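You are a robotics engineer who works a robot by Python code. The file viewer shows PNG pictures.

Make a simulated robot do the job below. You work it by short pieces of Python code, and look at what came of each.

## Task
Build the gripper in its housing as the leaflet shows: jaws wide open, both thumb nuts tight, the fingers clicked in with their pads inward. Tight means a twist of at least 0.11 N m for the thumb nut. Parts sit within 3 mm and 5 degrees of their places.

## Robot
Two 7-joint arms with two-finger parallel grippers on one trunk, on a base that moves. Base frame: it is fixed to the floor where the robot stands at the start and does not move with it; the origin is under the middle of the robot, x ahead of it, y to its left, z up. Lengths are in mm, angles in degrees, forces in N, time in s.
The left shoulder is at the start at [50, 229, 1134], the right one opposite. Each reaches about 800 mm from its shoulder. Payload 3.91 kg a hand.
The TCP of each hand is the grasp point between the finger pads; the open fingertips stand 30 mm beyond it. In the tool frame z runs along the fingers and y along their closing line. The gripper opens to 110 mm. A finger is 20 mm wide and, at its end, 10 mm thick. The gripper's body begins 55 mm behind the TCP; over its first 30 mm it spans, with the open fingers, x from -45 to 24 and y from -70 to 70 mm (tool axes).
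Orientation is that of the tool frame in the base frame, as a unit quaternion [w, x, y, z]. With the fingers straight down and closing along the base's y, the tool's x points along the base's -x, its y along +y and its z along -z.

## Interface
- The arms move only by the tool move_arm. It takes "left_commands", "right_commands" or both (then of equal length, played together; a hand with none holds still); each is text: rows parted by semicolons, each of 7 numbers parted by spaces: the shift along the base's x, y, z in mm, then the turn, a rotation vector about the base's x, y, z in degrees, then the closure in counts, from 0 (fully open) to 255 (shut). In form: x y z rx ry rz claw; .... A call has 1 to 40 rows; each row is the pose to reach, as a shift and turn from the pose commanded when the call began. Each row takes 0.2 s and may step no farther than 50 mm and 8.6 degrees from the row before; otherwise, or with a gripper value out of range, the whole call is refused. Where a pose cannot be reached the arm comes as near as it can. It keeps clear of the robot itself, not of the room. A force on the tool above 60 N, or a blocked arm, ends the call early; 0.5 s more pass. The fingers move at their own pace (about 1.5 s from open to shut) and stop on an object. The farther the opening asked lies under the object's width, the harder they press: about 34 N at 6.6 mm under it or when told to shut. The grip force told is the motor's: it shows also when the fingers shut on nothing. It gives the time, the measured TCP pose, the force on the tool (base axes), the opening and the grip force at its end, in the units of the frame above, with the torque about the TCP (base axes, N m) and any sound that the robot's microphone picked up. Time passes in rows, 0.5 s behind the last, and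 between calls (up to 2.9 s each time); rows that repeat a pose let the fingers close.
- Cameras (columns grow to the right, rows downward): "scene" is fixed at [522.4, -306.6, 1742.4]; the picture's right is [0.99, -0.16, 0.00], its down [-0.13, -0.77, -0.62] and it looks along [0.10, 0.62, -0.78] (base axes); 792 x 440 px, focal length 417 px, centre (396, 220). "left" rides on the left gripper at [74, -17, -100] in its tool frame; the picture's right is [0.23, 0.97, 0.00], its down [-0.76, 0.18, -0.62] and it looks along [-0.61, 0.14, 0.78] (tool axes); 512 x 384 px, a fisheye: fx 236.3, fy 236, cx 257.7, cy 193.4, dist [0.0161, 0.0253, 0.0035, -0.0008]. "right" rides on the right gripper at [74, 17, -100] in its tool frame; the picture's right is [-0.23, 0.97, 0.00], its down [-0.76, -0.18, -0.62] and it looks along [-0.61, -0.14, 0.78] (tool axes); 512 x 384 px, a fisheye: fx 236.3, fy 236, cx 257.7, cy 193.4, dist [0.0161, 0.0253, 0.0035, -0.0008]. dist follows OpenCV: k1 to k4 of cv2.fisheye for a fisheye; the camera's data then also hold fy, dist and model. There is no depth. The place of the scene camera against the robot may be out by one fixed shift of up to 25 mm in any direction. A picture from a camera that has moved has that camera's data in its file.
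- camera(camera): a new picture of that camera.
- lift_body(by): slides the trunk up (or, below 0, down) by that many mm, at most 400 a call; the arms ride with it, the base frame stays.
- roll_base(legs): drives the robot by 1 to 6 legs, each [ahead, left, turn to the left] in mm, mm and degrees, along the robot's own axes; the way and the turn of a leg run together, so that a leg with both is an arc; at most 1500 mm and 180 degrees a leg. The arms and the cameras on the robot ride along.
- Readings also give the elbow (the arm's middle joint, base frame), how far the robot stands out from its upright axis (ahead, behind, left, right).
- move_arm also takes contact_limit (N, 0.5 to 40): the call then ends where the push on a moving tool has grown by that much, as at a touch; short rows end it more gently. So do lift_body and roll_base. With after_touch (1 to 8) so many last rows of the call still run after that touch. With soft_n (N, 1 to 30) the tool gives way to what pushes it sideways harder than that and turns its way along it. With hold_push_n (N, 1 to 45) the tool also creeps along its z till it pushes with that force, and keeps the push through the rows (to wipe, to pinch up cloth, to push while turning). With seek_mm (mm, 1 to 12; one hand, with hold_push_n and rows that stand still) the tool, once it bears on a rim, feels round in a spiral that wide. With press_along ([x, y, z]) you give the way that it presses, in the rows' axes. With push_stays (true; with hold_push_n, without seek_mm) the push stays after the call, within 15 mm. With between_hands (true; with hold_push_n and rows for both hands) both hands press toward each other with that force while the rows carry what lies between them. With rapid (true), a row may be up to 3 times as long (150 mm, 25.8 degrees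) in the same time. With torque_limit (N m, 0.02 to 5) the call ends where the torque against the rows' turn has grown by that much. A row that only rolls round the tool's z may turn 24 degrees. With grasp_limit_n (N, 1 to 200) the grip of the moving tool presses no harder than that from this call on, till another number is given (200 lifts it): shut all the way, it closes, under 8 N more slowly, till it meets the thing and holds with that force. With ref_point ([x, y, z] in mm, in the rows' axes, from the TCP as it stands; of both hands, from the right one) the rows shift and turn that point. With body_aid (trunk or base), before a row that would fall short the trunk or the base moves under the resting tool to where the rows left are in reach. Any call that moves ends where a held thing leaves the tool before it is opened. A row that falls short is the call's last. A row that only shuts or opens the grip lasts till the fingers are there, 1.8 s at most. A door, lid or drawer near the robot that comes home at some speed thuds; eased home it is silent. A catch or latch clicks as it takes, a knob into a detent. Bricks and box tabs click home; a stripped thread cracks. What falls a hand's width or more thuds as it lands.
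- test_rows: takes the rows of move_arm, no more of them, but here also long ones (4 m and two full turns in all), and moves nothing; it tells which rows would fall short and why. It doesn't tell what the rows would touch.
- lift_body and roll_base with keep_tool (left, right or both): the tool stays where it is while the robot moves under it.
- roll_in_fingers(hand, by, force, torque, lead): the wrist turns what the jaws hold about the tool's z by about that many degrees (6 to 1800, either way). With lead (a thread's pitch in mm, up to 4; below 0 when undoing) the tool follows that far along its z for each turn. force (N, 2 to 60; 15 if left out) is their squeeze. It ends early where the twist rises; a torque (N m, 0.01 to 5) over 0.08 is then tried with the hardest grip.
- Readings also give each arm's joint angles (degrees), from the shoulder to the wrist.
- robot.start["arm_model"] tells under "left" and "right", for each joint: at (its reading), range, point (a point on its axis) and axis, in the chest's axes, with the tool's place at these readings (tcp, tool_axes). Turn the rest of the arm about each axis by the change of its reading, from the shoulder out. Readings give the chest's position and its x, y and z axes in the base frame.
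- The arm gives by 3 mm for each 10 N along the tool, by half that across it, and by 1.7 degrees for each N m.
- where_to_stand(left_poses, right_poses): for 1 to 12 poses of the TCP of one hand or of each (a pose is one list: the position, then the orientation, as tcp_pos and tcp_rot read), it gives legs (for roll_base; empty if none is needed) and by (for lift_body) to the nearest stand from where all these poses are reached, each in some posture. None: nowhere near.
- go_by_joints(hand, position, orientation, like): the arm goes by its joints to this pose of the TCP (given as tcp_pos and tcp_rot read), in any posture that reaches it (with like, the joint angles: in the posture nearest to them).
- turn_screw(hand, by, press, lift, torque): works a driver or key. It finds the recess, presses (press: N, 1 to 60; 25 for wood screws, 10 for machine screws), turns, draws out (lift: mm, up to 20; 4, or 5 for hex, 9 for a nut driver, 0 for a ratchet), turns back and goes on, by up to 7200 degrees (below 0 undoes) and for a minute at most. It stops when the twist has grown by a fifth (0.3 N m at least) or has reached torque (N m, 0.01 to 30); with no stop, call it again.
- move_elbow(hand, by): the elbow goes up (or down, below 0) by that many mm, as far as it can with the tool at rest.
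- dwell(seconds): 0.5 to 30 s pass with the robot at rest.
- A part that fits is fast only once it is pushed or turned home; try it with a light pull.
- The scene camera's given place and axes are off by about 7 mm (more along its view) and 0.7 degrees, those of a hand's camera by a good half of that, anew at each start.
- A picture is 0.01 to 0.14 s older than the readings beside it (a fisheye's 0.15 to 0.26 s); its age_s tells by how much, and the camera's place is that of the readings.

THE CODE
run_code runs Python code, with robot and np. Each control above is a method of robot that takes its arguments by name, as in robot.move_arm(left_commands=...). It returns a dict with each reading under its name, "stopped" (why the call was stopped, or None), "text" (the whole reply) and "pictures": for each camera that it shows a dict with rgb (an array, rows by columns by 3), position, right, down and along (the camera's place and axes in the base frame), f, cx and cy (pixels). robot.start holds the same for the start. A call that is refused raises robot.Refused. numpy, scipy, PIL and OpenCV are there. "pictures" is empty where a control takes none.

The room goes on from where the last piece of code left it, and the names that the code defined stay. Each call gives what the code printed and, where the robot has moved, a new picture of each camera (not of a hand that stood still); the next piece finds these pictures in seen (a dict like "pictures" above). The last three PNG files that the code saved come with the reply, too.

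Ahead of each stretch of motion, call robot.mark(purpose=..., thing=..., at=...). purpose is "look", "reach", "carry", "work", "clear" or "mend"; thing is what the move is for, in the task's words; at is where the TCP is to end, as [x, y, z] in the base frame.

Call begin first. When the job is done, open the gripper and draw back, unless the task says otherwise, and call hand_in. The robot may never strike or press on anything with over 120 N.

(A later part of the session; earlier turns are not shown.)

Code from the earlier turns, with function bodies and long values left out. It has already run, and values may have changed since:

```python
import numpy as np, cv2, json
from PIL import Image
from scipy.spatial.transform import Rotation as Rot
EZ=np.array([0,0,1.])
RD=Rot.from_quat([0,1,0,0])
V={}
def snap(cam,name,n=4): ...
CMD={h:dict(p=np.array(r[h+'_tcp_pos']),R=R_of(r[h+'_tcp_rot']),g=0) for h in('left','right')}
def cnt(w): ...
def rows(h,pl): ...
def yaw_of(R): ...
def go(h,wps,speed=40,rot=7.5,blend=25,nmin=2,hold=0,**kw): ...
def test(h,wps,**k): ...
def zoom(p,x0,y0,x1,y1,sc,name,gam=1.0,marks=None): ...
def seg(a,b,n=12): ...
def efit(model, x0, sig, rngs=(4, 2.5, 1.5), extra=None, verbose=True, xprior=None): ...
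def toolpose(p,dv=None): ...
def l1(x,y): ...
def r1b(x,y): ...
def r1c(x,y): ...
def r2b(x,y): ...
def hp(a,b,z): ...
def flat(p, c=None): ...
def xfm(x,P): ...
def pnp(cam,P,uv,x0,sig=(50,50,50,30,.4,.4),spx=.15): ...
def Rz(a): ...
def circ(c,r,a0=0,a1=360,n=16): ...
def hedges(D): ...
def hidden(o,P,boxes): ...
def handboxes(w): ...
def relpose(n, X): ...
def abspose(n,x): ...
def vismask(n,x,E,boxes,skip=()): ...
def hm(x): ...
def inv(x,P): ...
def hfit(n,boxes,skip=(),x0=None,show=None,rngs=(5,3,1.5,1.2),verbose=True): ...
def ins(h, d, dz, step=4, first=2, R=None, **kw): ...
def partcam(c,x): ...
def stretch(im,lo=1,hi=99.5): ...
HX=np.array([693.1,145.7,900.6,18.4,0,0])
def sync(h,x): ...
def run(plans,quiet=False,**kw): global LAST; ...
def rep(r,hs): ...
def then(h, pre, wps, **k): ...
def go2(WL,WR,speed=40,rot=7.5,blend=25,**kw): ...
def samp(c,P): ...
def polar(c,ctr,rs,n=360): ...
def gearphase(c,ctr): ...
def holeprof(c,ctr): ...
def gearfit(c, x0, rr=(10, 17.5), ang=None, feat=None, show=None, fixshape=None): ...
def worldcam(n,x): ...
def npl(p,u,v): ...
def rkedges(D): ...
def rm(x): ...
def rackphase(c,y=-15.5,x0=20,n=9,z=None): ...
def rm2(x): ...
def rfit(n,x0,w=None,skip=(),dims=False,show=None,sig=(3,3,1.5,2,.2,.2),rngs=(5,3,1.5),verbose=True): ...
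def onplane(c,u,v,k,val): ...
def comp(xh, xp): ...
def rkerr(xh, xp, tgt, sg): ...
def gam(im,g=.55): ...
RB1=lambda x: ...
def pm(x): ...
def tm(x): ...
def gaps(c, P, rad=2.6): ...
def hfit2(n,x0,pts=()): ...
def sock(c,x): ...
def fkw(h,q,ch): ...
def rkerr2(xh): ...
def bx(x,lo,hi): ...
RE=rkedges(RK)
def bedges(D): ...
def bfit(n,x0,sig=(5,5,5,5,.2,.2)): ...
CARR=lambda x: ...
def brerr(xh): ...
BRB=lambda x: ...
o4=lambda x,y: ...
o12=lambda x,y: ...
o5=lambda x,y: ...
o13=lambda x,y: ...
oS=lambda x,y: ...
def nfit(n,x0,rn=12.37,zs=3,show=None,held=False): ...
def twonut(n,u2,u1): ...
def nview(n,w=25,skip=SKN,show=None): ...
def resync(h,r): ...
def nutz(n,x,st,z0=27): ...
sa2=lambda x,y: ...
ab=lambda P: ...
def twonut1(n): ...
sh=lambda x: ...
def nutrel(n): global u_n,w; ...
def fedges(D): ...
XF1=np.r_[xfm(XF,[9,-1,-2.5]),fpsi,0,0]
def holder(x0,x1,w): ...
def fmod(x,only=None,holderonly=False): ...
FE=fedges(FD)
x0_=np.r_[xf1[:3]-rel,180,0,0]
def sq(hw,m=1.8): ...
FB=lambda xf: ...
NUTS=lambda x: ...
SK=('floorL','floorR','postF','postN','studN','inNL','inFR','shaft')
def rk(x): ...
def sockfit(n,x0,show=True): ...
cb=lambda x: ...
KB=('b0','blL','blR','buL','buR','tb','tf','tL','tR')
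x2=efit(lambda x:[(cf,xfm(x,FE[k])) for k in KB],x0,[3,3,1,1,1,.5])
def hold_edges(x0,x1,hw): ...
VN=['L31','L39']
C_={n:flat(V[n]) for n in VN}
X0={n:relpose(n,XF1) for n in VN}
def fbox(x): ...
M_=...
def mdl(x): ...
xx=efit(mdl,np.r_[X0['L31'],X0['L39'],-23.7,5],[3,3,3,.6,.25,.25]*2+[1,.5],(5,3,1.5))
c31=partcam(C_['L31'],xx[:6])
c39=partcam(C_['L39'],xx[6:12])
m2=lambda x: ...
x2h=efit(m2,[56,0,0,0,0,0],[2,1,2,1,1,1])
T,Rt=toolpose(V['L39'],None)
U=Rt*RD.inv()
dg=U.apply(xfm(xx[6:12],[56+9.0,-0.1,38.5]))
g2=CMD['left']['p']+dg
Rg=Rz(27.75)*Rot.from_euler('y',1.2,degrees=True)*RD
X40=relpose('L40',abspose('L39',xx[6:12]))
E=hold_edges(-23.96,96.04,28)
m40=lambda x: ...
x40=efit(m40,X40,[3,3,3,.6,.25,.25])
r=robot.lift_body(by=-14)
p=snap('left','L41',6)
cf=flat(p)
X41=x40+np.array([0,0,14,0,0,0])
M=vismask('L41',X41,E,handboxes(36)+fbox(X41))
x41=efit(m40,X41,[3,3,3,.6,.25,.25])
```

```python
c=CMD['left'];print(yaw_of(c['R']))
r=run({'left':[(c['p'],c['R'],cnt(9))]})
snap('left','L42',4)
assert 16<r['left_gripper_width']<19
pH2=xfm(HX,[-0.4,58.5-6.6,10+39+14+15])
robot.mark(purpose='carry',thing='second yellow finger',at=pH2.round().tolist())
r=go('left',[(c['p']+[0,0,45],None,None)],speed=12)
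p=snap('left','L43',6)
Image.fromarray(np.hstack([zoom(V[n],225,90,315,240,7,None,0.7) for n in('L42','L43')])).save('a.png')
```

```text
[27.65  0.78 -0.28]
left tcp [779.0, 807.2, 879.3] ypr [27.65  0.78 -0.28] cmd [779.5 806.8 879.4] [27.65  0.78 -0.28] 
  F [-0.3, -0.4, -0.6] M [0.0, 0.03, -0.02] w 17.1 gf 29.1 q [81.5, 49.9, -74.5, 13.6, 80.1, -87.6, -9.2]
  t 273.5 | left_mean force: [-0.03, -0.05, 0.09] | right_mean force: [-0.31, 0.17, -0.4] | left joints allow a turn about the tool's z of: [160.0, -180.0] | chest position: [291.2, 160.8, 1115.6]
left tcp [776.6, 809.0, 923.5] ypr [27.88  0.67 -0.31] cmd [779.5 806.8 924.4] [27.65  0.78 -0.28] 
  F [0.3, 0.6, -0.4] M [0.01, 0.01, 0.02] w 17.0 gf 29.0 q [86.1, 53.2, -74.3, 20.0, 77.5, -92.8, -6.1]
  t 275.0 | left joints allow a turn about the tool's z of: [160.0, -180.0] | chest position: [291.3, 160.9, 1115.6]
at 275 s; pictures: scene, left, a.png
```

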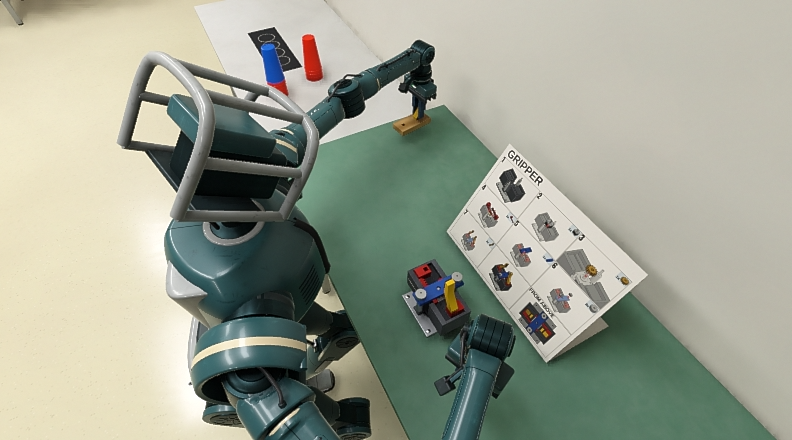

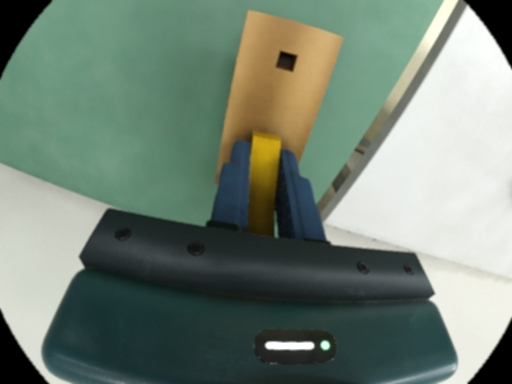

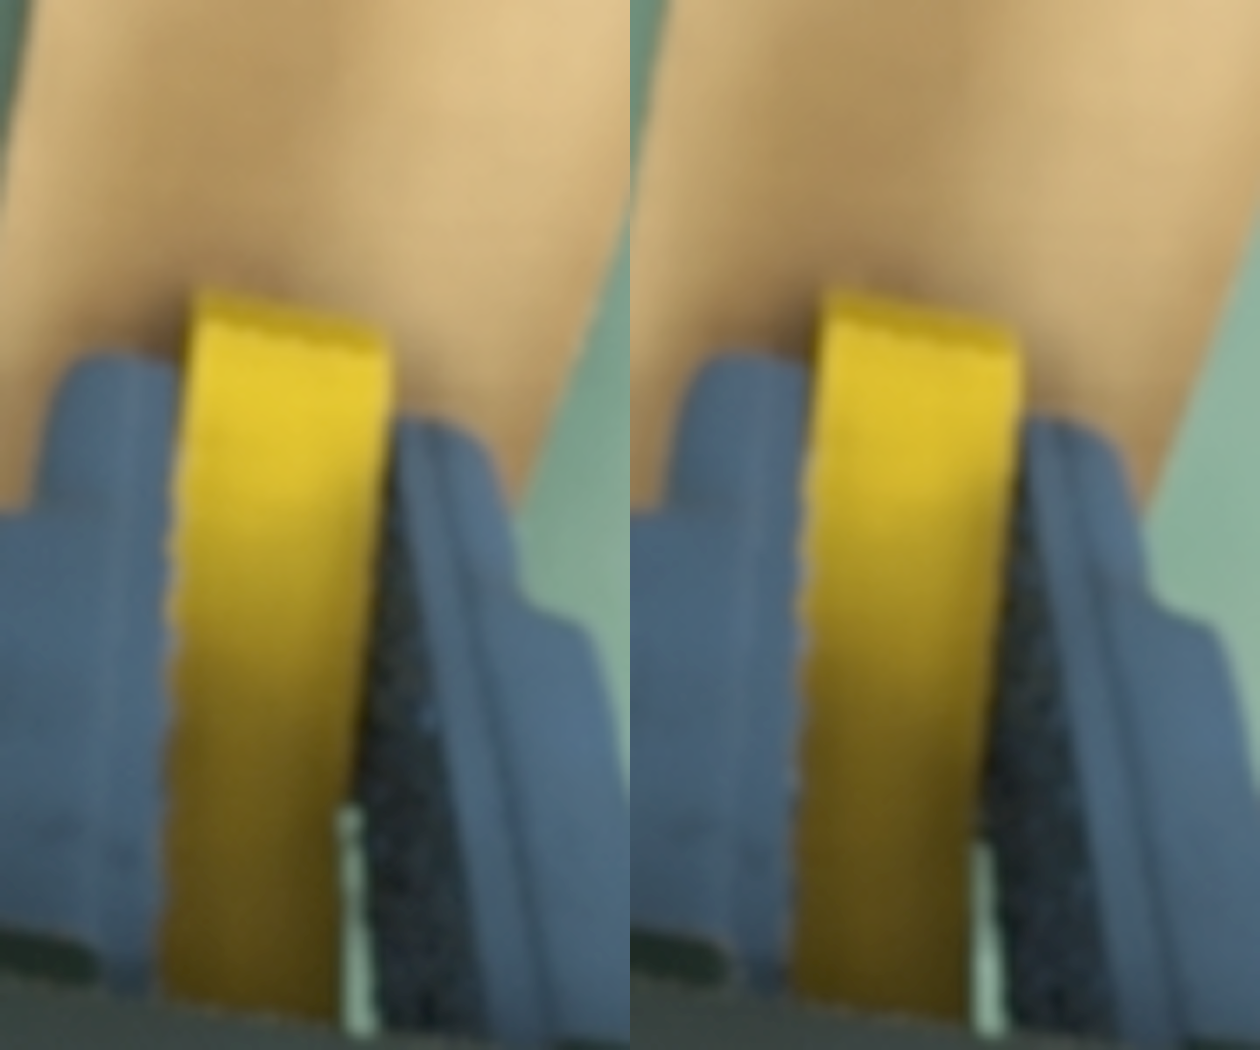

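```python
def holdfit(n,x0,w=17,verbose=False):
    cf=flat(V[n]);E=hold_edges(-23.96,96.04,28)
    M=vismask(n,x0,E,handboxes(w)+fbox(x41))
    m=lambda x:[(cf,xfm(x,E[k][mm])) for k,mm in M.items()]+[(cf,xfm(x,l)) for l in sq(4.89)]
    x=efit(m,x0,[3,3,4,1.5,2,1],(5,3,1.5),verbose=verbose);print(n,'holder in hand',x,'hole2',xfm(x,[56,0,0]),'abs',abspose(n,x));return x
x42=holdfit('L42',x41);x43=holdfit('L43',x41+np.array([0,0,-2,0,0,0]),verbose=True)
snap('left','L44',1);x44=holdfit('L44',x43)
slip=xfm(x42,[56,0,0])[2]-xfm(x44,[56,0,0])[2];print('slip',slip)
dif=np.abs(V['L44']['rgb'][10:130,220:350].astype(float)-V['L43']['rgb'][10:130,220:350]).mean();print(dif)
if dif<10 and slip<8:
    pt=CMD['left']['p']+[0.8,-0.6,-45+max(slip-0.5,0)]
    robot.mark(purpose='mend',thing='finger holder',at=pt.round().tolist())
    r=go('left',[(pt,None,None)],speed=9,hold=1)
    snap('left','L45',6);x45=holdfit('L45',x44)
```

```text
L42 holder in hand [-61.59  -0.27 -39.66  -0.14  -1.03   0.03] hole2 [ -5.6   -0.41 -38.65] abs [724.08 778.66 839.9   27.55  -0.25  -0.27]
x [-61.58   0.01 -40.26  -0.22  -0.58   0.12] 
sd [0.07 0.08 0.39 0.1  0.53 0.78] 
res [(0.05, 20), (-0.08, 15), (0.05, 14), (-0.32, 5), (0.19, 5), (0.41, 5), (-0.29, 5)]
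L43 holder in hand [-61.58   0.01 -40.26  -0.22  -0.58   0.12] hole2 [ -5.59  -0.2  -39.7 ] abs [723.9  780.87 884.46  27.52   0.12  -0.  ]
L44 holder in hand [-61.58   0.01 -40.17  -0.19  -0.6    0.02] hole2 [ -5.59  -0.18 -39.58] abs [723.9  780.87 884.55  27.54   0.1   -0.1 ]
slip 0.9301081114851044
3.397542735042735
left tcp [780.9, 806.7, 879.0] ypr [27.65  0.86 -0.14] cmd [780.3  806.2  879.83] [27.65  0.78 -0.28] 
  F [0.3, 0.1, -0.8] M [-0.02, 0.02, 0.04] w 17.0 gf 29.2 q [81.5, 49.2, -72.5, 12.6, 78.2, -87.8, -9.6]
  t 276.8 | left joints allow a turn about the tool's z of: [160.0, -180.0] | chest position: [291.4, 160.7, 1115.6]
L45 holder in hand [-61.58  -0.01 -40.12  -0.17  -1.02  -0.01] hole2 [ -5.59  -0.18 -39.12] abs [724.74 780.05 839.14  27.52  -0.27  -0.34]
at 277 s; pictures: scene, left
```

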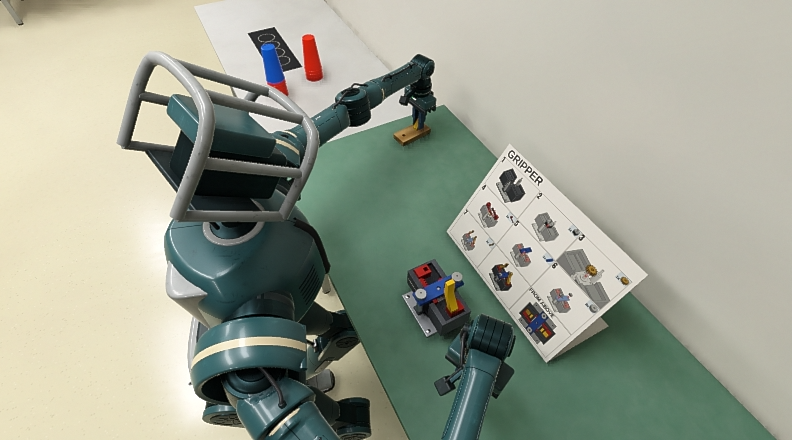

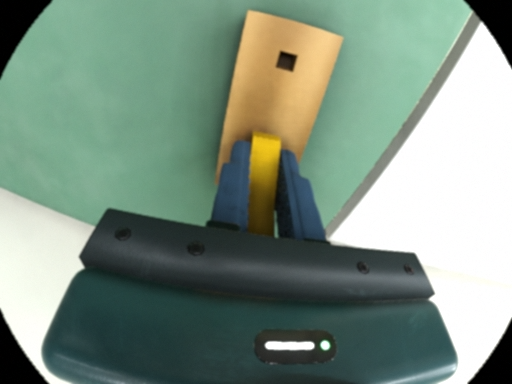

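```python
c=CMD['left'];U=c['R']*RD.inv();pc=c['p']+U.apply([-5.6,0,-45]);ax=U.apply([0,1,0])
def tl(a,z):
    Rr=Rot.from_rotvec(ax*a,degrees=True);return (pc+Rr.apply(c['p']-pc)+EZ*z,Rr*c['R'],c['g'])
pl=[tl(-1,-.3),tl(-2,-.3)]+[tl(-2.2,z) for z in(1.5,3.5,6,9,12,15,18)]
print(robot.test_rows(left_commands=rows('left',pl))['text'])
robot.mark(purpose='mend',thing='second yellow finger',at=pl[-1][0].round().tolist())
r=run({'left':pl})
snap('left','L46',6);x46=holdfit('L46',relpose('L46',abspose('L45',x45)))
zoom(V['L46'],225,90,315,180,12,'a.png',0.7);
```

```text
every row is in reach
left tcp [778.8, 806.2, 896.8] ypr [27.91 -1.39 -0.11] cmd [778.77 805.4  898.04] [27.66 -1.42 -0.28] 
  F [0.7, 0.0, -0.3] M [0.02, 0.04, -0.01] w 17.0 gf 28.8 q [80.1, 57.1, -71.2, 28.7, 78.4, -88.9, -1.7]
  t 278.9 | left joints allow a turn about the tool's z of: [170.0, -170.0] | chest position: [291.3, 160.8, 1115.6]
L46 holder in hand [-62.04  -0.52 -54.89  -0.57   1.38  -0.26] hole2 [ -6.05  -1.08 -56.24] abs [726.35 777.56 842.09  27.2    0.03  -0.41]
at 279 s; pictures: scene, left, a.png
```

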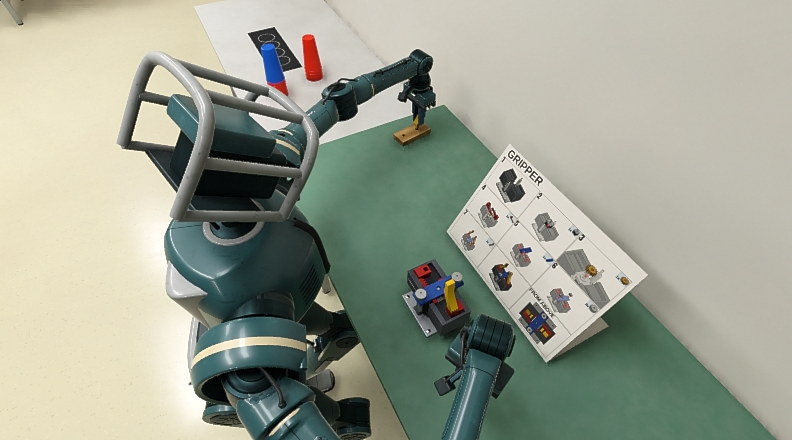

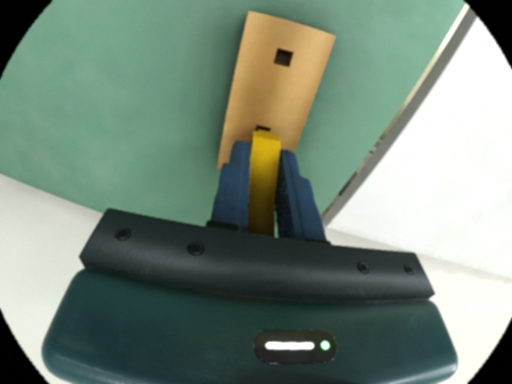

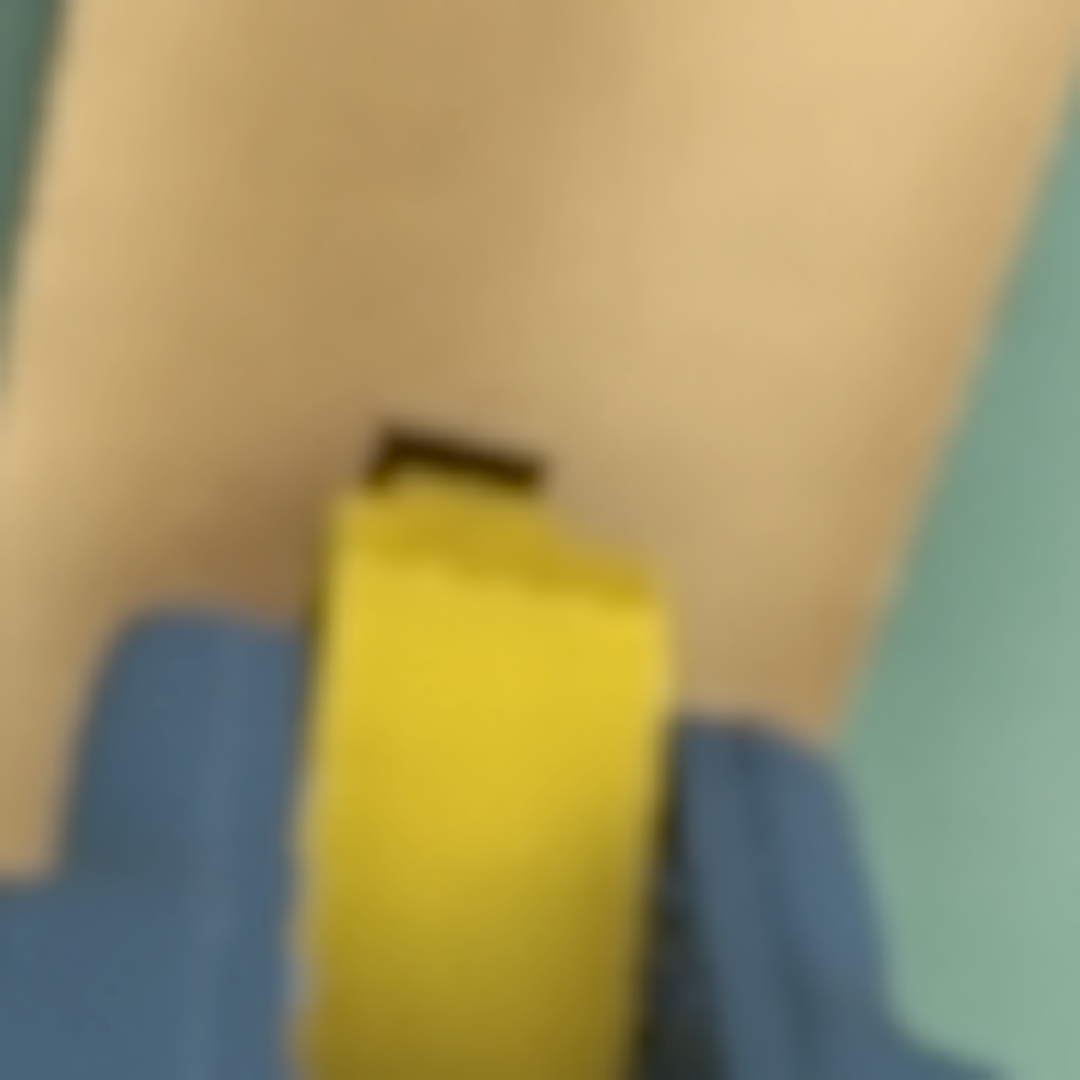

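```python
PEG=np.array([-5.8,-0.1,-52.5])
pH2=xfm(HX,[-0.4-0.9,58.5-5.8,10+52.5+15])
c=CMD['left']
wps=[(c['p']+[-8,-12,45],None,None),([690,400,1000],-45,None),(pH2+Rz(18.4).apply([0,25,12]),-71.7,None),(pH2,-71.7,None)]
test('left',wps)
robot.mark(purpose='carry',thing='second yellow finger',at=pH2.round().tolist())
r=go('left',wps,hold=2)
p=snap('left','L47',6)
zoom(p,190,60,350,230,7,'a.png',0.7);
```

```text
every row is in reach
left tcp [674.8, 197.3, 977.0] ypr [-71.29  -0.09   0.07] cmd [675.23 195.3  978.1 ] [-71.7   0.    0. ] 
  F [1.0, 0.2, 0.1] M [-0.02, 0.03, 0.03] w 17.0 gf 28.1 q [88.8, 22.4, -79.2, 108.5, 92.3, -100.1, 14.8]
  t 283.2 | left_mean force: [0.04, 0.34, 0.05] | right_mean force: [-0.35, 0.23, 0.45] | left joints allow a turn about the tool's z of: [180.0, -160.0] | chest position: [291.2, 160.9, 1115.9]
at 283 s; pictures: scene, left, a.png
```

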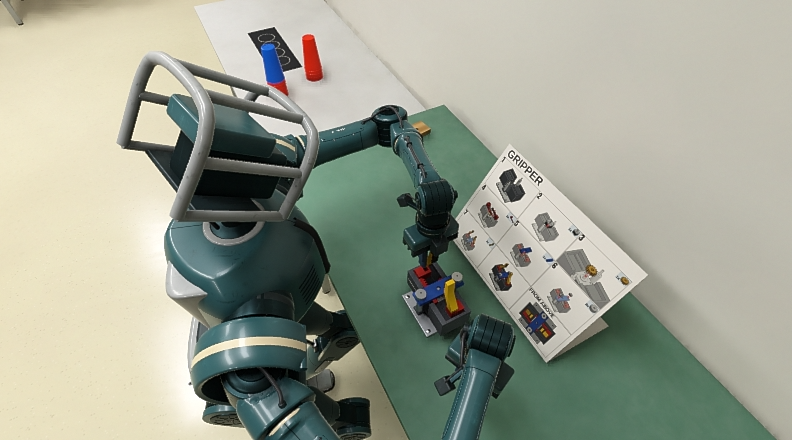

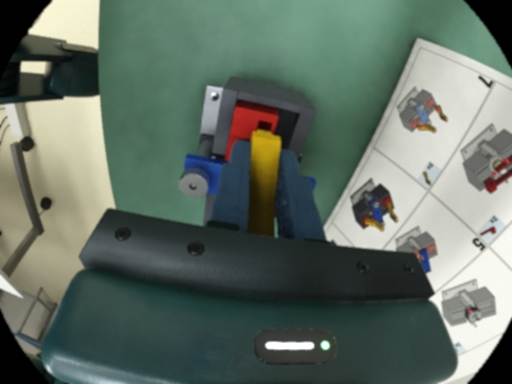

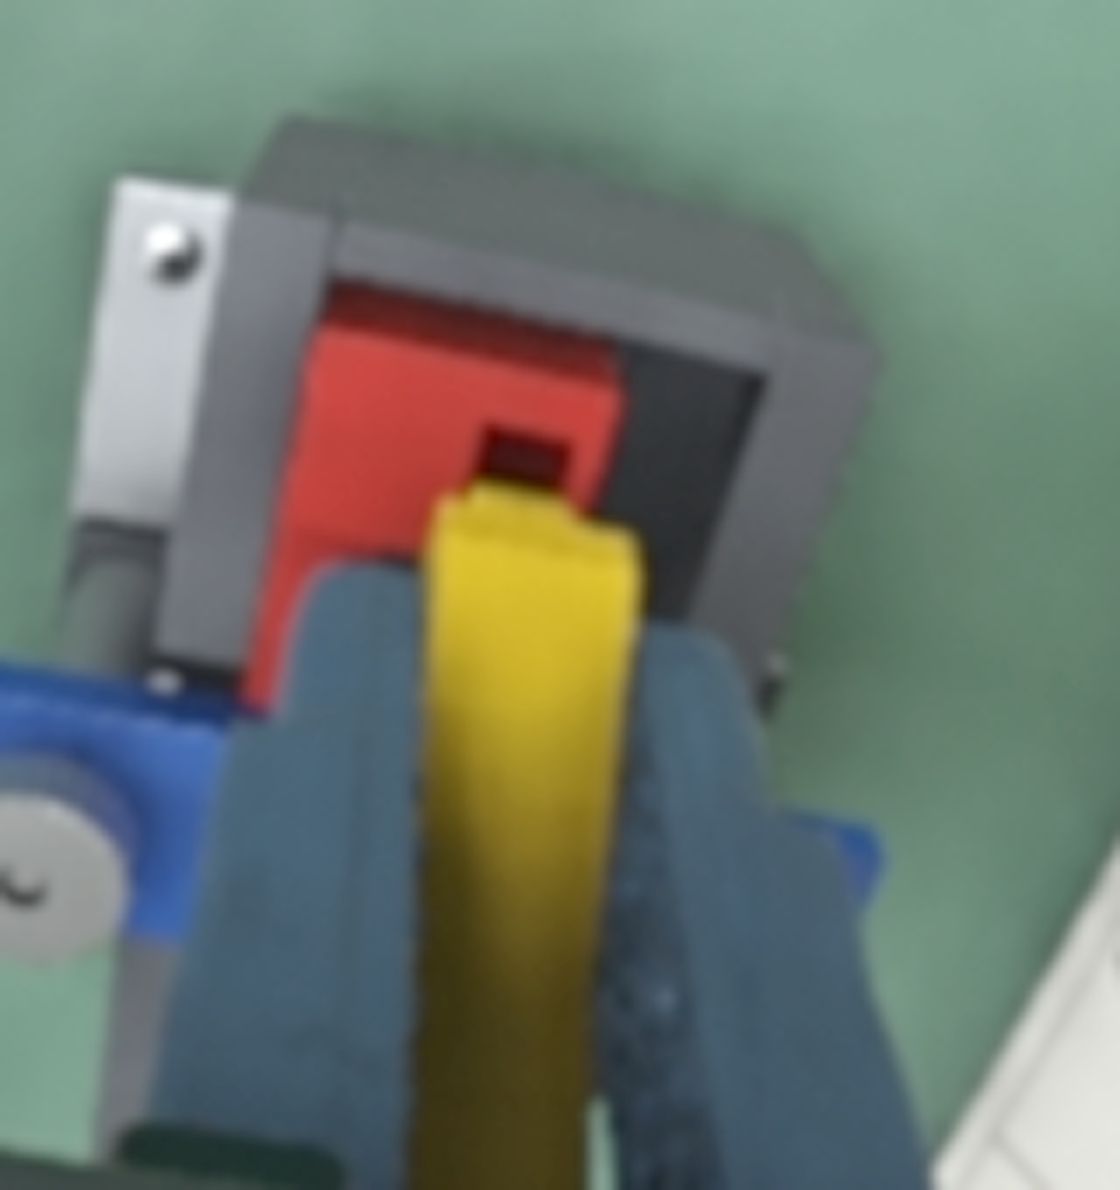

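```python
xg2=np.array([-5.8,-0.1,-38.7,0,0,0])
def sockfit2(n,x0,sides=True):
    cf=flat(V[n])
    xh=hfit(n,handboxes(17)+CARR(x0)+BRB(x0)+FB(xg2)+NUTS(x0),skip=SK+('endR','iendR','plRN','plNR'),x0=x0,verbose=True)
    def mdl(x):
        E=[RE['cb'],seg([-5,-3,0],[-5,3,0],4)]
        if sides: E+=[seg([-4,5,0],[-1,5,0],4),seg([-4,-5,0],[-1,-5,0],4)]
        return [(cf,xfm(xh,xfm(rk(x),e))) for e in E]
    xs=efit(mdl,[-.38,58.47,9.85,-90.1],[1 if sides else .05,1,.2,.4],(2,1.5,1.2))
    print('socket',xs[:3],'peg',inv(xh,PEG))
    pg=[PEG+np.array([[-4.8,-4.8,8],[-4.8,-4.8,0],[-4.8,4.8,0],[-4.8,4.8,8]])]
    zoom(cf,228,95,293,150,20,'b.png',0.7,[e[1] for e in mdl(xs)]+pg);zoom(cf,228,95,293,150,20,'c.png',0.7)
    return xh,xs
n='L47';xh,xs=sockfit2(n,relpose(n,HX+np.array([0,1.8,-2.5,0,.5,0])))
cf=flat(V[n])
xp=efit(lambda x:[(cf,np.r_[x[:2],-52.5]+e) for e in(seg([-4.8,-3,0],[-4.8,3,0],5),seg([-8.3,-8.9,2],[-8.3,-8.9,7],4),seg([-8.3,8.9,2],[-8.3,8.9,7],4))],PEG[:2],[2,2],(2,1.5))
```

```text
x [ 53.13   1.12 -79.35  89.55   0.64   0.14] 
sd [0.15 0.13 0.42 0.13 0.12 0.15] 
res [(0.29, 15), (-0.21, 12), (-0.05, 12), (0.3, 8), (-0.19, 14), (0.41, 5), (0.2, 4), (0.1, 12), (0.1, 6)]
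['endL', 'iendL', 'outFL', 'inFL', 'outNL', 'gapNL', 'outNR', 'plNL', 'plLN']
housing abs [691.83 145.89 897.29  18.28   0.68   0.07]  TCP in housing [-2.43 53.31 79.2 ]
x [ -0.61  58.65   9.86 -90.2 ] 
sd [0.16 0.13 0.2  0.34] 
res [(0.1, 12), (-0.19, 4), (0.26, 4), (-0.24, 4)]
socket [-0.61 58.65  9.86] peg [-1.99 58.98 26.69]
x [-5.28 -0.1 ] 
sd [0.17 2.  ] 
res [(0.03, 5), (None, 0), (None, 0)]
at 283 s; pictures: b.png, c.png
```

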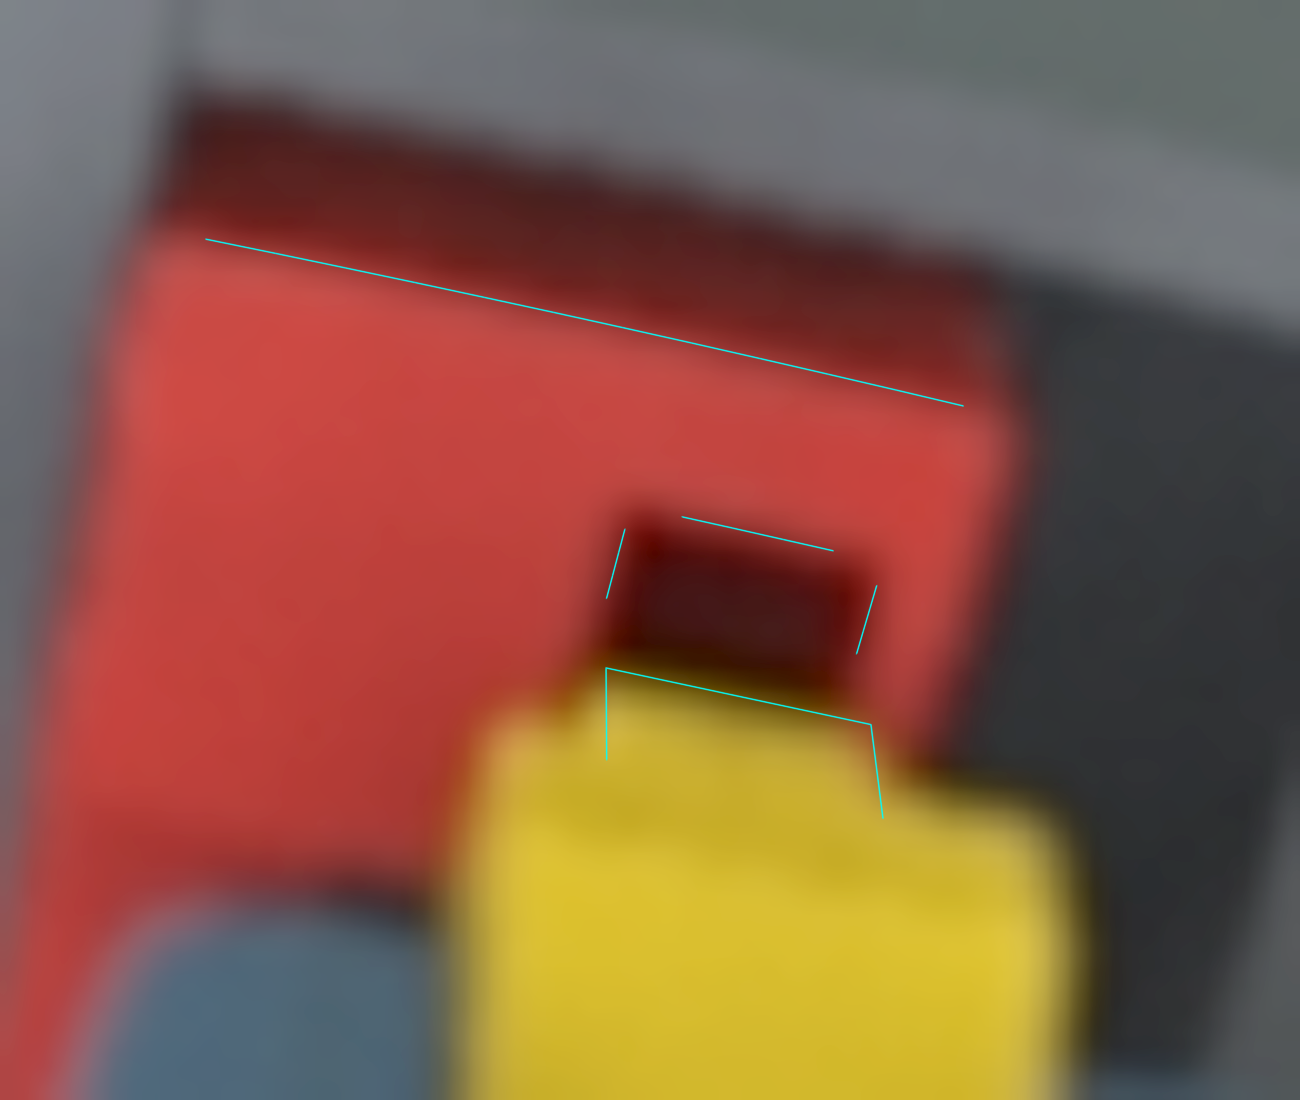

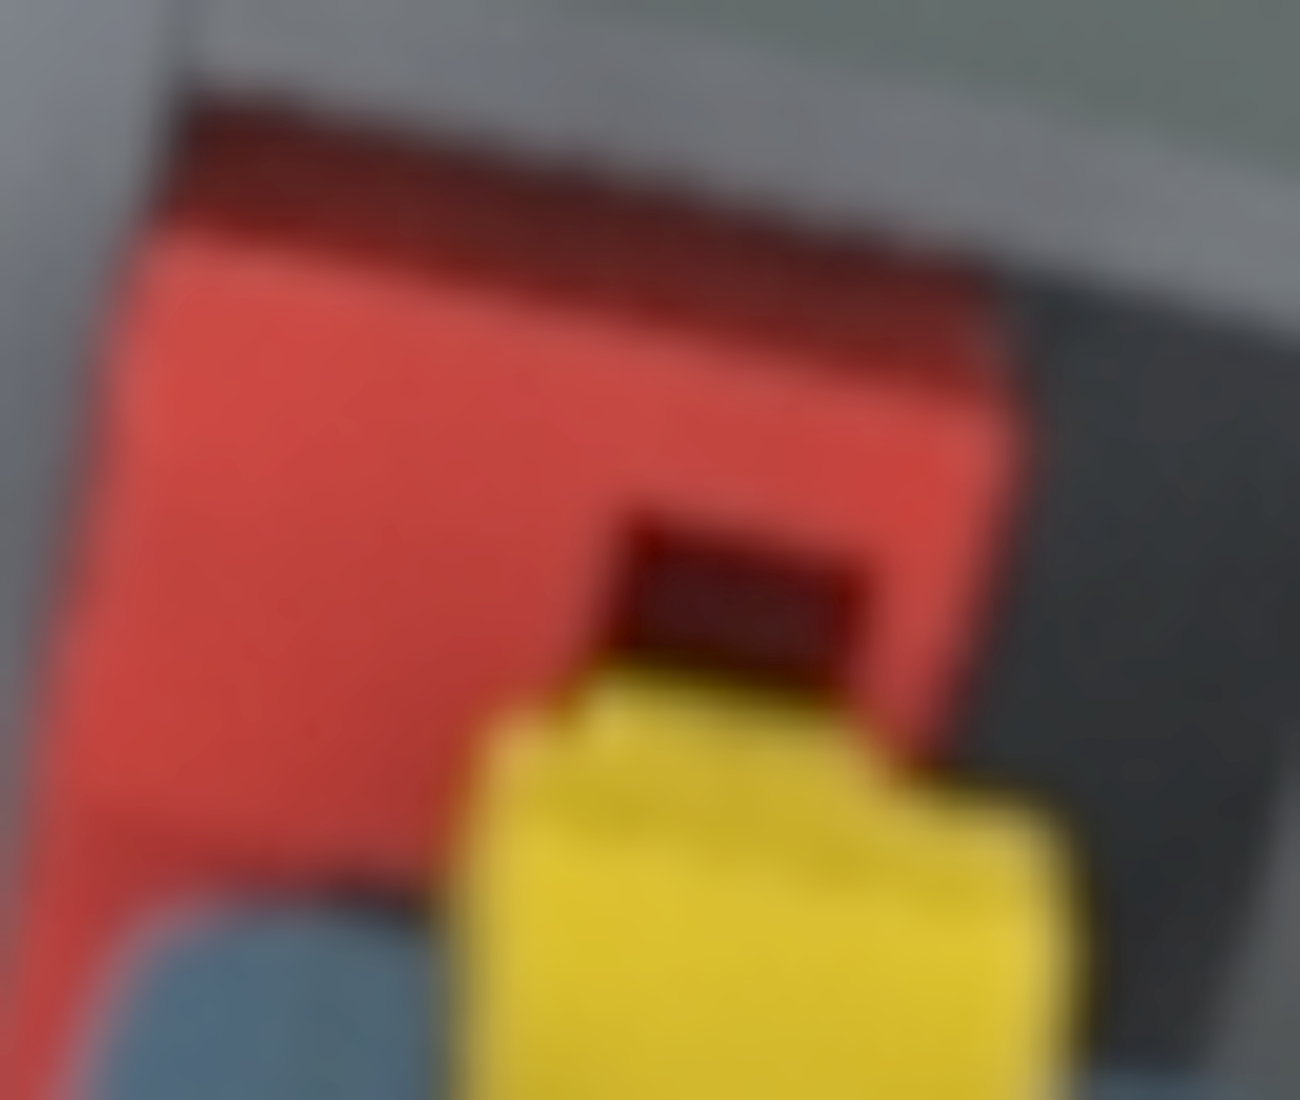

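```python
PEG=np.array([-5.65,-0.35,-52.5])
d=xs[:3]-inv(xh,PEG);print(d)
dw=Rz(HX[3]).apply([d[0],d[1],0])
robot.mark(purpose='carry',thing='second yellow finger',at=(CMD['left']['p']+dw+[0,0,d[2]-14]).round().tolist())
r=go('left',[(CMD['left']['p']+dw+[0,0,d[2]+4],-72.1,None)],speed=6,hold=2)
snap('left','L48',6);x0=xh.copy();x0[:3]-=Rot.from_euler('ZYX',xh[3:],degrees=True).apply([d[0],d[1],d[2]+4]);x0[3]+=.4
xs47=xs.copy()
xh,xs=sockfit2('L48',x0,sides=False)
```

```text
[  1.62  -0.18 -16.82]
left tcp [676.4, 196.9, 964.0] ypr [-71.61   0.     0.  ] cmd [676.83 195.63 965.28] [-72.1   0.    0. ] 
  F [-0.3, 0.7, -0.5] M [0.01, 0.03, -0.01] w 17.0 gf 28.9 q [87.5, 22.5, -80.2, 108.6, 90.6, -99.1, 14.0]
  t 284.7 | left_mean force: [0.1, -0.21, 0.21] | right_mean force: [-0.04, -0.09, 0.38] | left joints allow a turn about the tool's z of: [180.0, -160.0] | chest position: [291.3, 160.8, 1115.9]
x [ 52.62   0.14 -65.97  89.83   0.64   0.12] 
sd [0.15 0.19 0.4  0.18 0.12 0.15] 
res [(0.35, 16), (-0.25, 12), (-0.14, 9), (0.46, 6), (-0.21, 13), (0.53, 5), (0.03, 12), (0.09, 6)]
['endL', 'iendL', 'outFL', 'inFL', 'outNL', 'gapNL', 'plNL', 'plLN']
housing abs [691.87 144.91 898.06  18.1    0.68   0.01]  TCP in housing [-1.04 52.75 65.85]
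x [ -0.38  58.67   9.85 -90.03] 
sd [0.05 0.13 0.2  0.34] 
res [(-0.02, 12), (0.04, 4)]
socket [-0.38 58.67  9.85] peg [-0.82 58.29 13.33]
at 285 s; pictures: scene, left, b.png, c.png
```

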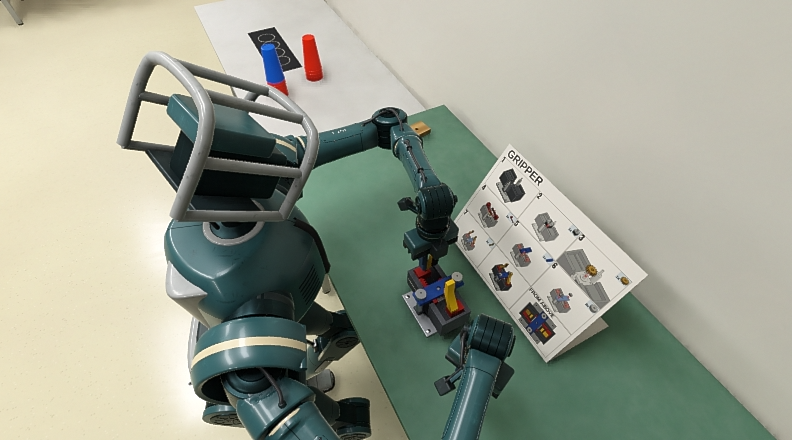

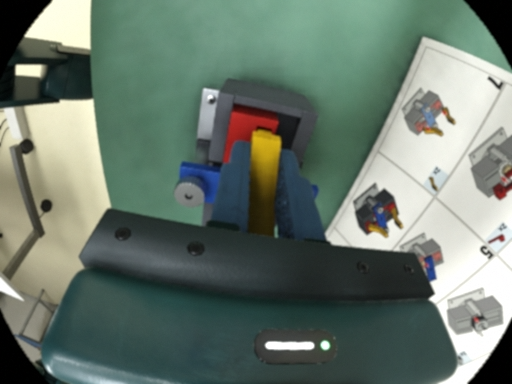

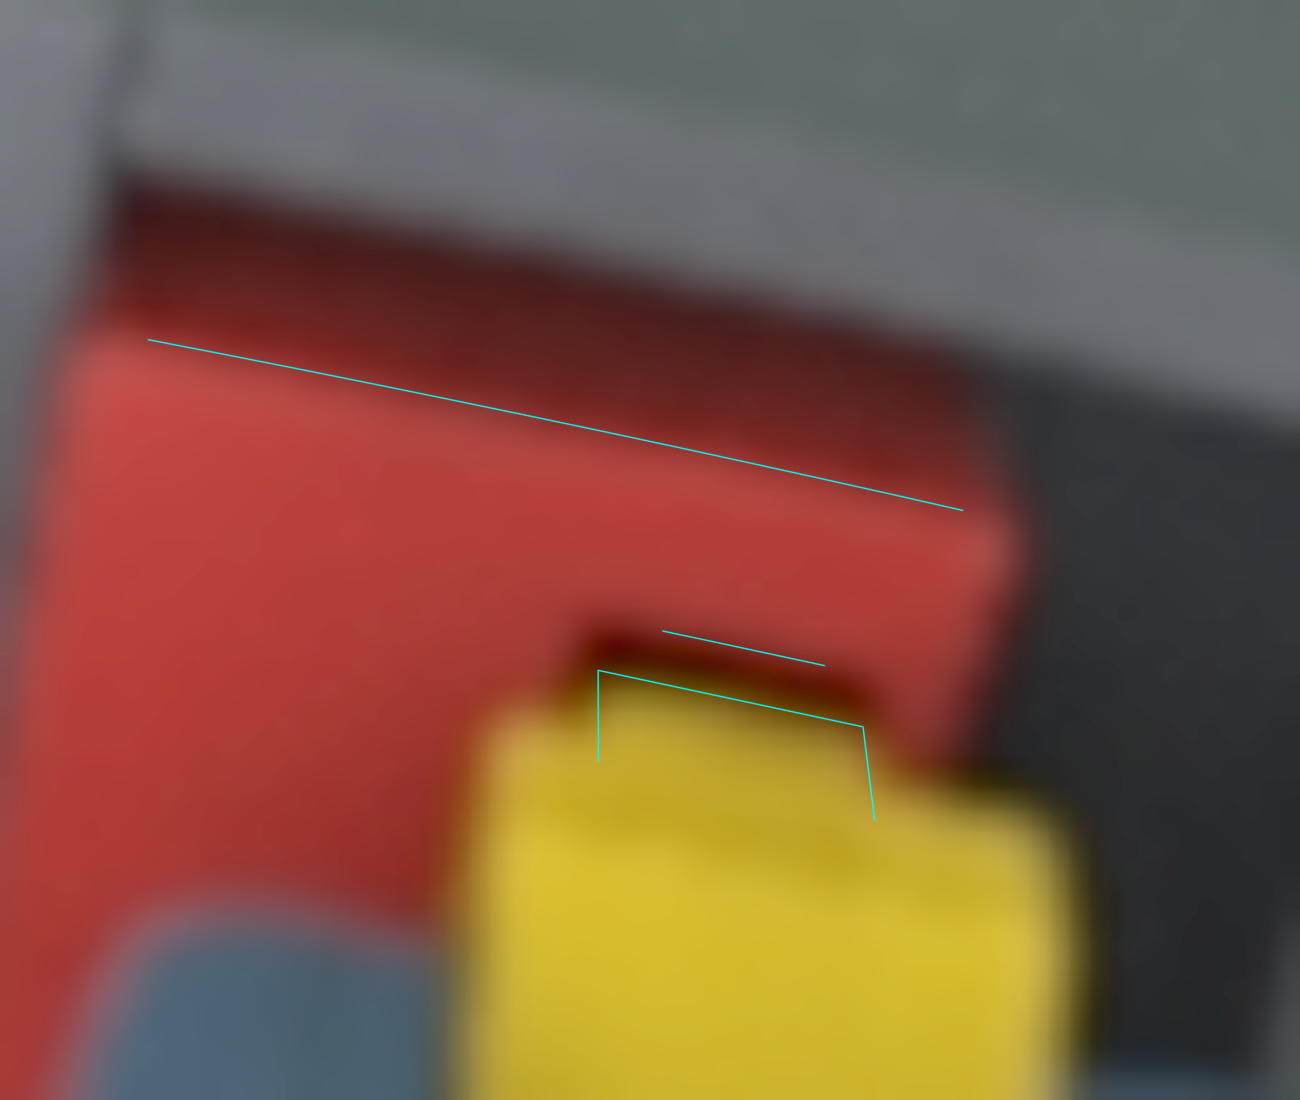

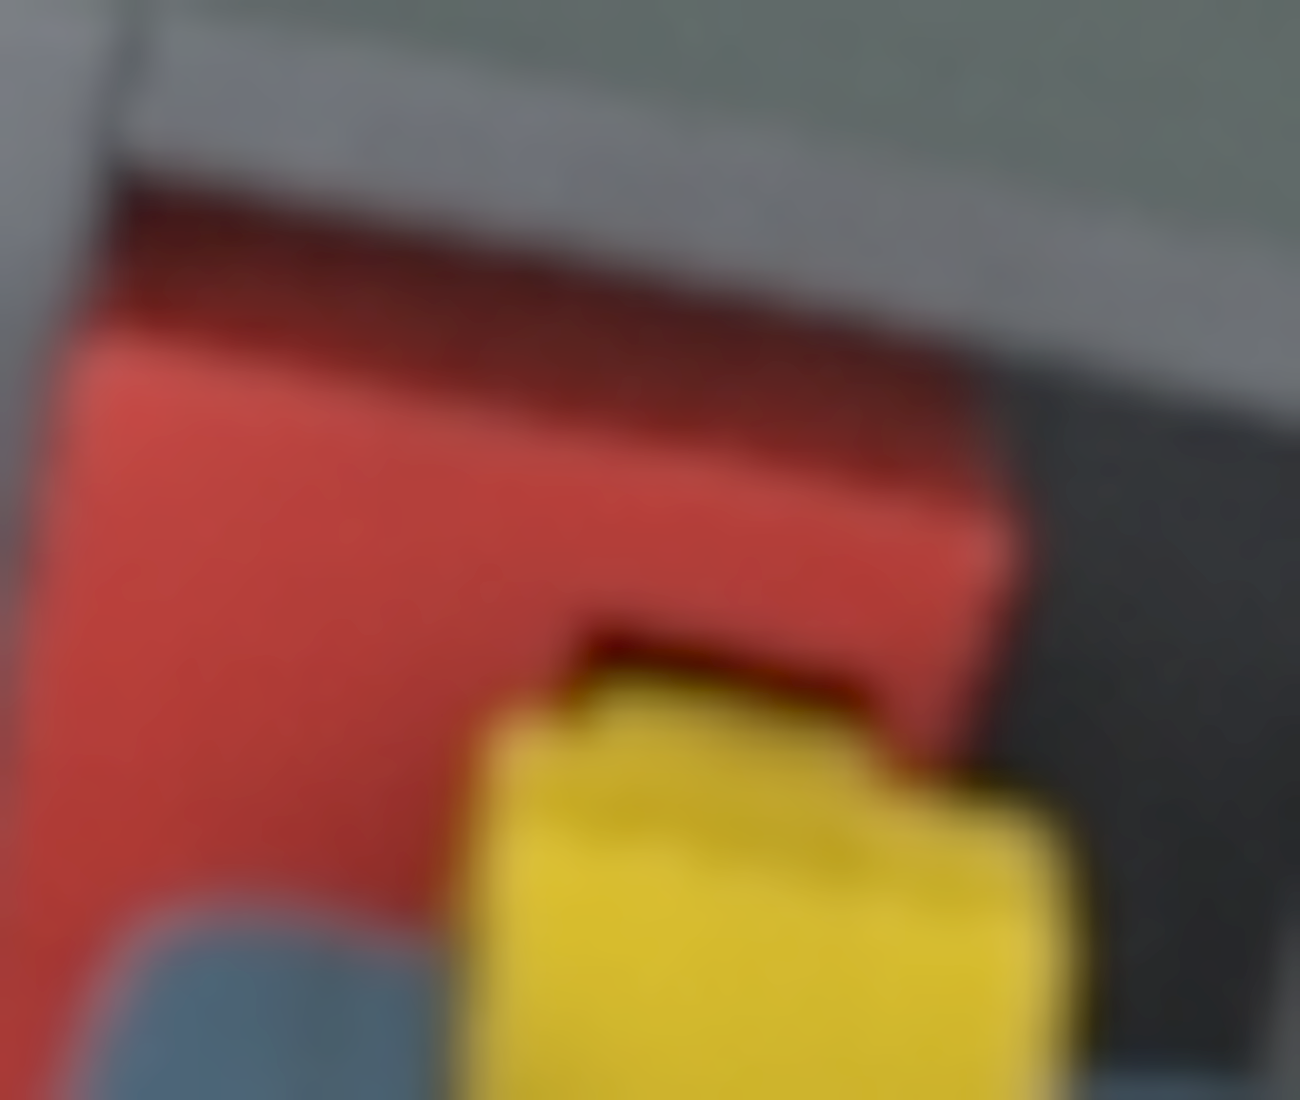

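```python
zs=CMD['left']['p'][2]
r=ins('left',Rz(HX[3]).apply([0.1,0.3,0]),-18,step=2,first=1,contact_limit=4)
print('went',CMD['left']['p'][2]-zs, r['stopped'])
snap('left','L49',6);x0=xh.copy();x0[2]+=964.0-r['left_tcp_pos'][2]
SK2=SK+('endR','iendR','plRN','plNR')
xh2=hfit('L49',handboxes(17)+CARR(x0)+BRB(x0)+FB(xg2)+NUTS(x0),skip=SK2,x0=x0,verbose=False)
zoom(V['L49'],210,85,320,185,10,'a.png',0.7);
```

```text
left tcp [676.6, 197.2, 947.1] ypr [-71.61  -0.09   0.07] cmd [676.83 195.95 947.28] [-72.1   0.    0. ] 
  F [-0.1, -0.2, 2.0] M [-0.01, 0.0, 0.0] w 17.0 gf 28.1 q [85.9, 22.8, -81.4, 108.9, 88.6, -97.8, 13.9]
  t 287.1 | left joints allow a turn about the tool's z of: [180.0, -160.0] | chest position: [291.2, 160.8, 1116.0]
went -18.0 None
housing abs [693.63 145.73 897.95  18.18   0.63   0.05]  TCP in housing [-0.67 52.73 50.09]
at 287 s; pictures: scene, left, a.png
```

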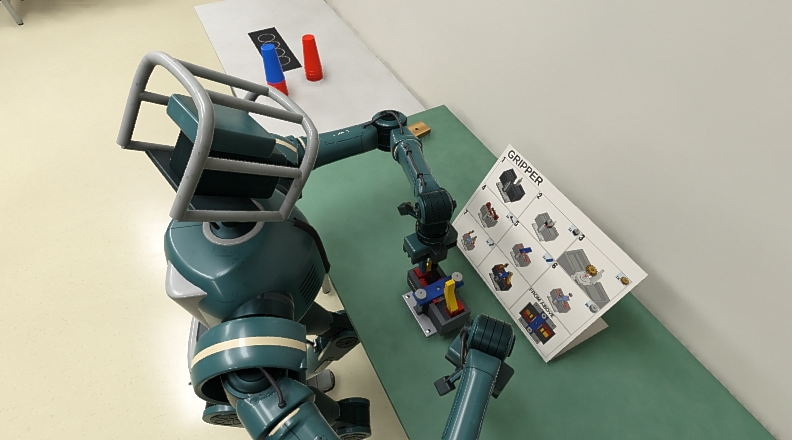

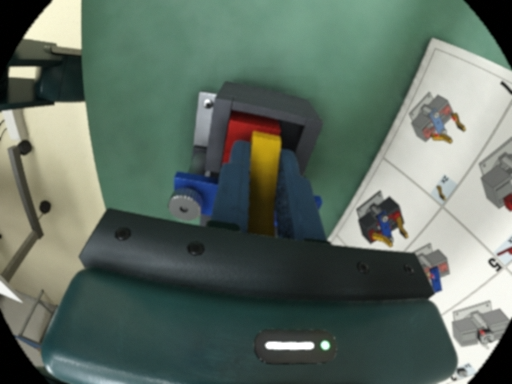

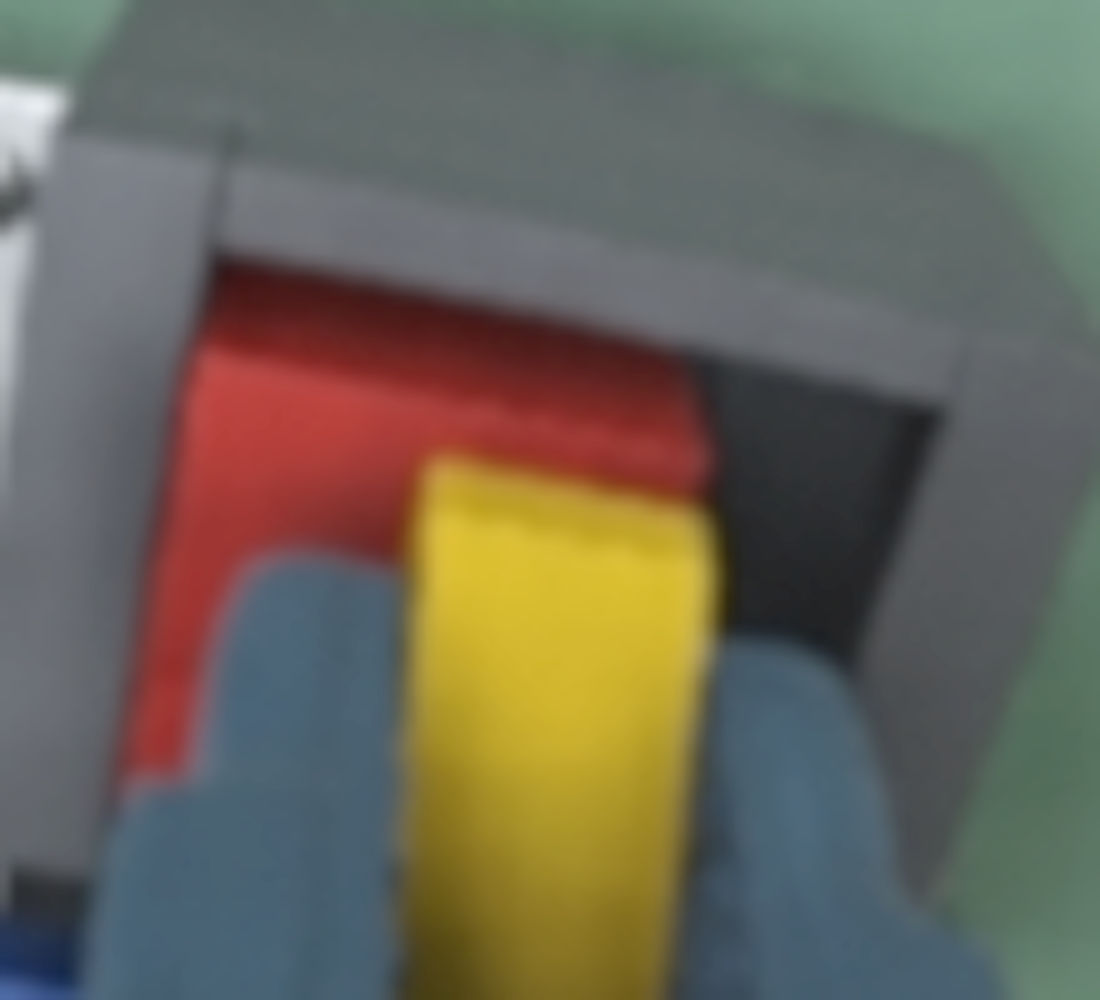

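```python
robot.mark(purpose='work',thing='second yellow finger',at=(CMD['left']['p']+[0,0,-2]).round().tolist())
zs=CMD['left']['p'][2]
r=ins('left',np.zeros(3),-7,step=1,first=0,contact_limit=11)
print('went',CMD['left']['p'][2]-zs, r['stopped'])
snap('left','L50',6);x0=xh2.copy();x0[2]+=1
xh3=hfit('L50',handboxes(17)+CARR(x0)+BRB(x0)+FB(xg2)+NUTS(x0),skip=SK2,x0=x0,verbose=False)
Image.fromarray(np.hstack([zoom(V[n],215,90,310,175,7,None,0.7) for n in('L49','L50')])).save('a.png')
```

```text
left tcp [676.4, 197.5, 946.9] ypr [-71.61  -0.67   0.06] cmd [676.83 195.95 946.88] [-72.1   0.    0. ] 
  F [0.5, 0.6, 1.9] M [-0.18, 0.0, 0.01] w 17.0 gf 28.8 q [85.6, 23.2, -81.1, 109.4, 88.3, -97.4, 14.0]
  t 289.0 | left joints allow a turn about the tool's z of: [180.0, -160.0] | chest position: [291.1, 160.9, 1115.8] | heard: snap | stopped in row 7 (left hand): the force on the tool changed by as much as was asked; the commanded pose now lies on the row's line, as far along as the tool got
went -0.39999999999997726 stopped in row 7 (left hand): the force on the tool changed by as much as was asked; the commanded pose now lies on the row's line, as far along as the tool got
housing abs [693.17 146.48 898.4   18.08   0.63  -0.36]  TCP in housing [-0.63 52.89 49.93]
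at 289 s; pictures: scene, a.png
```

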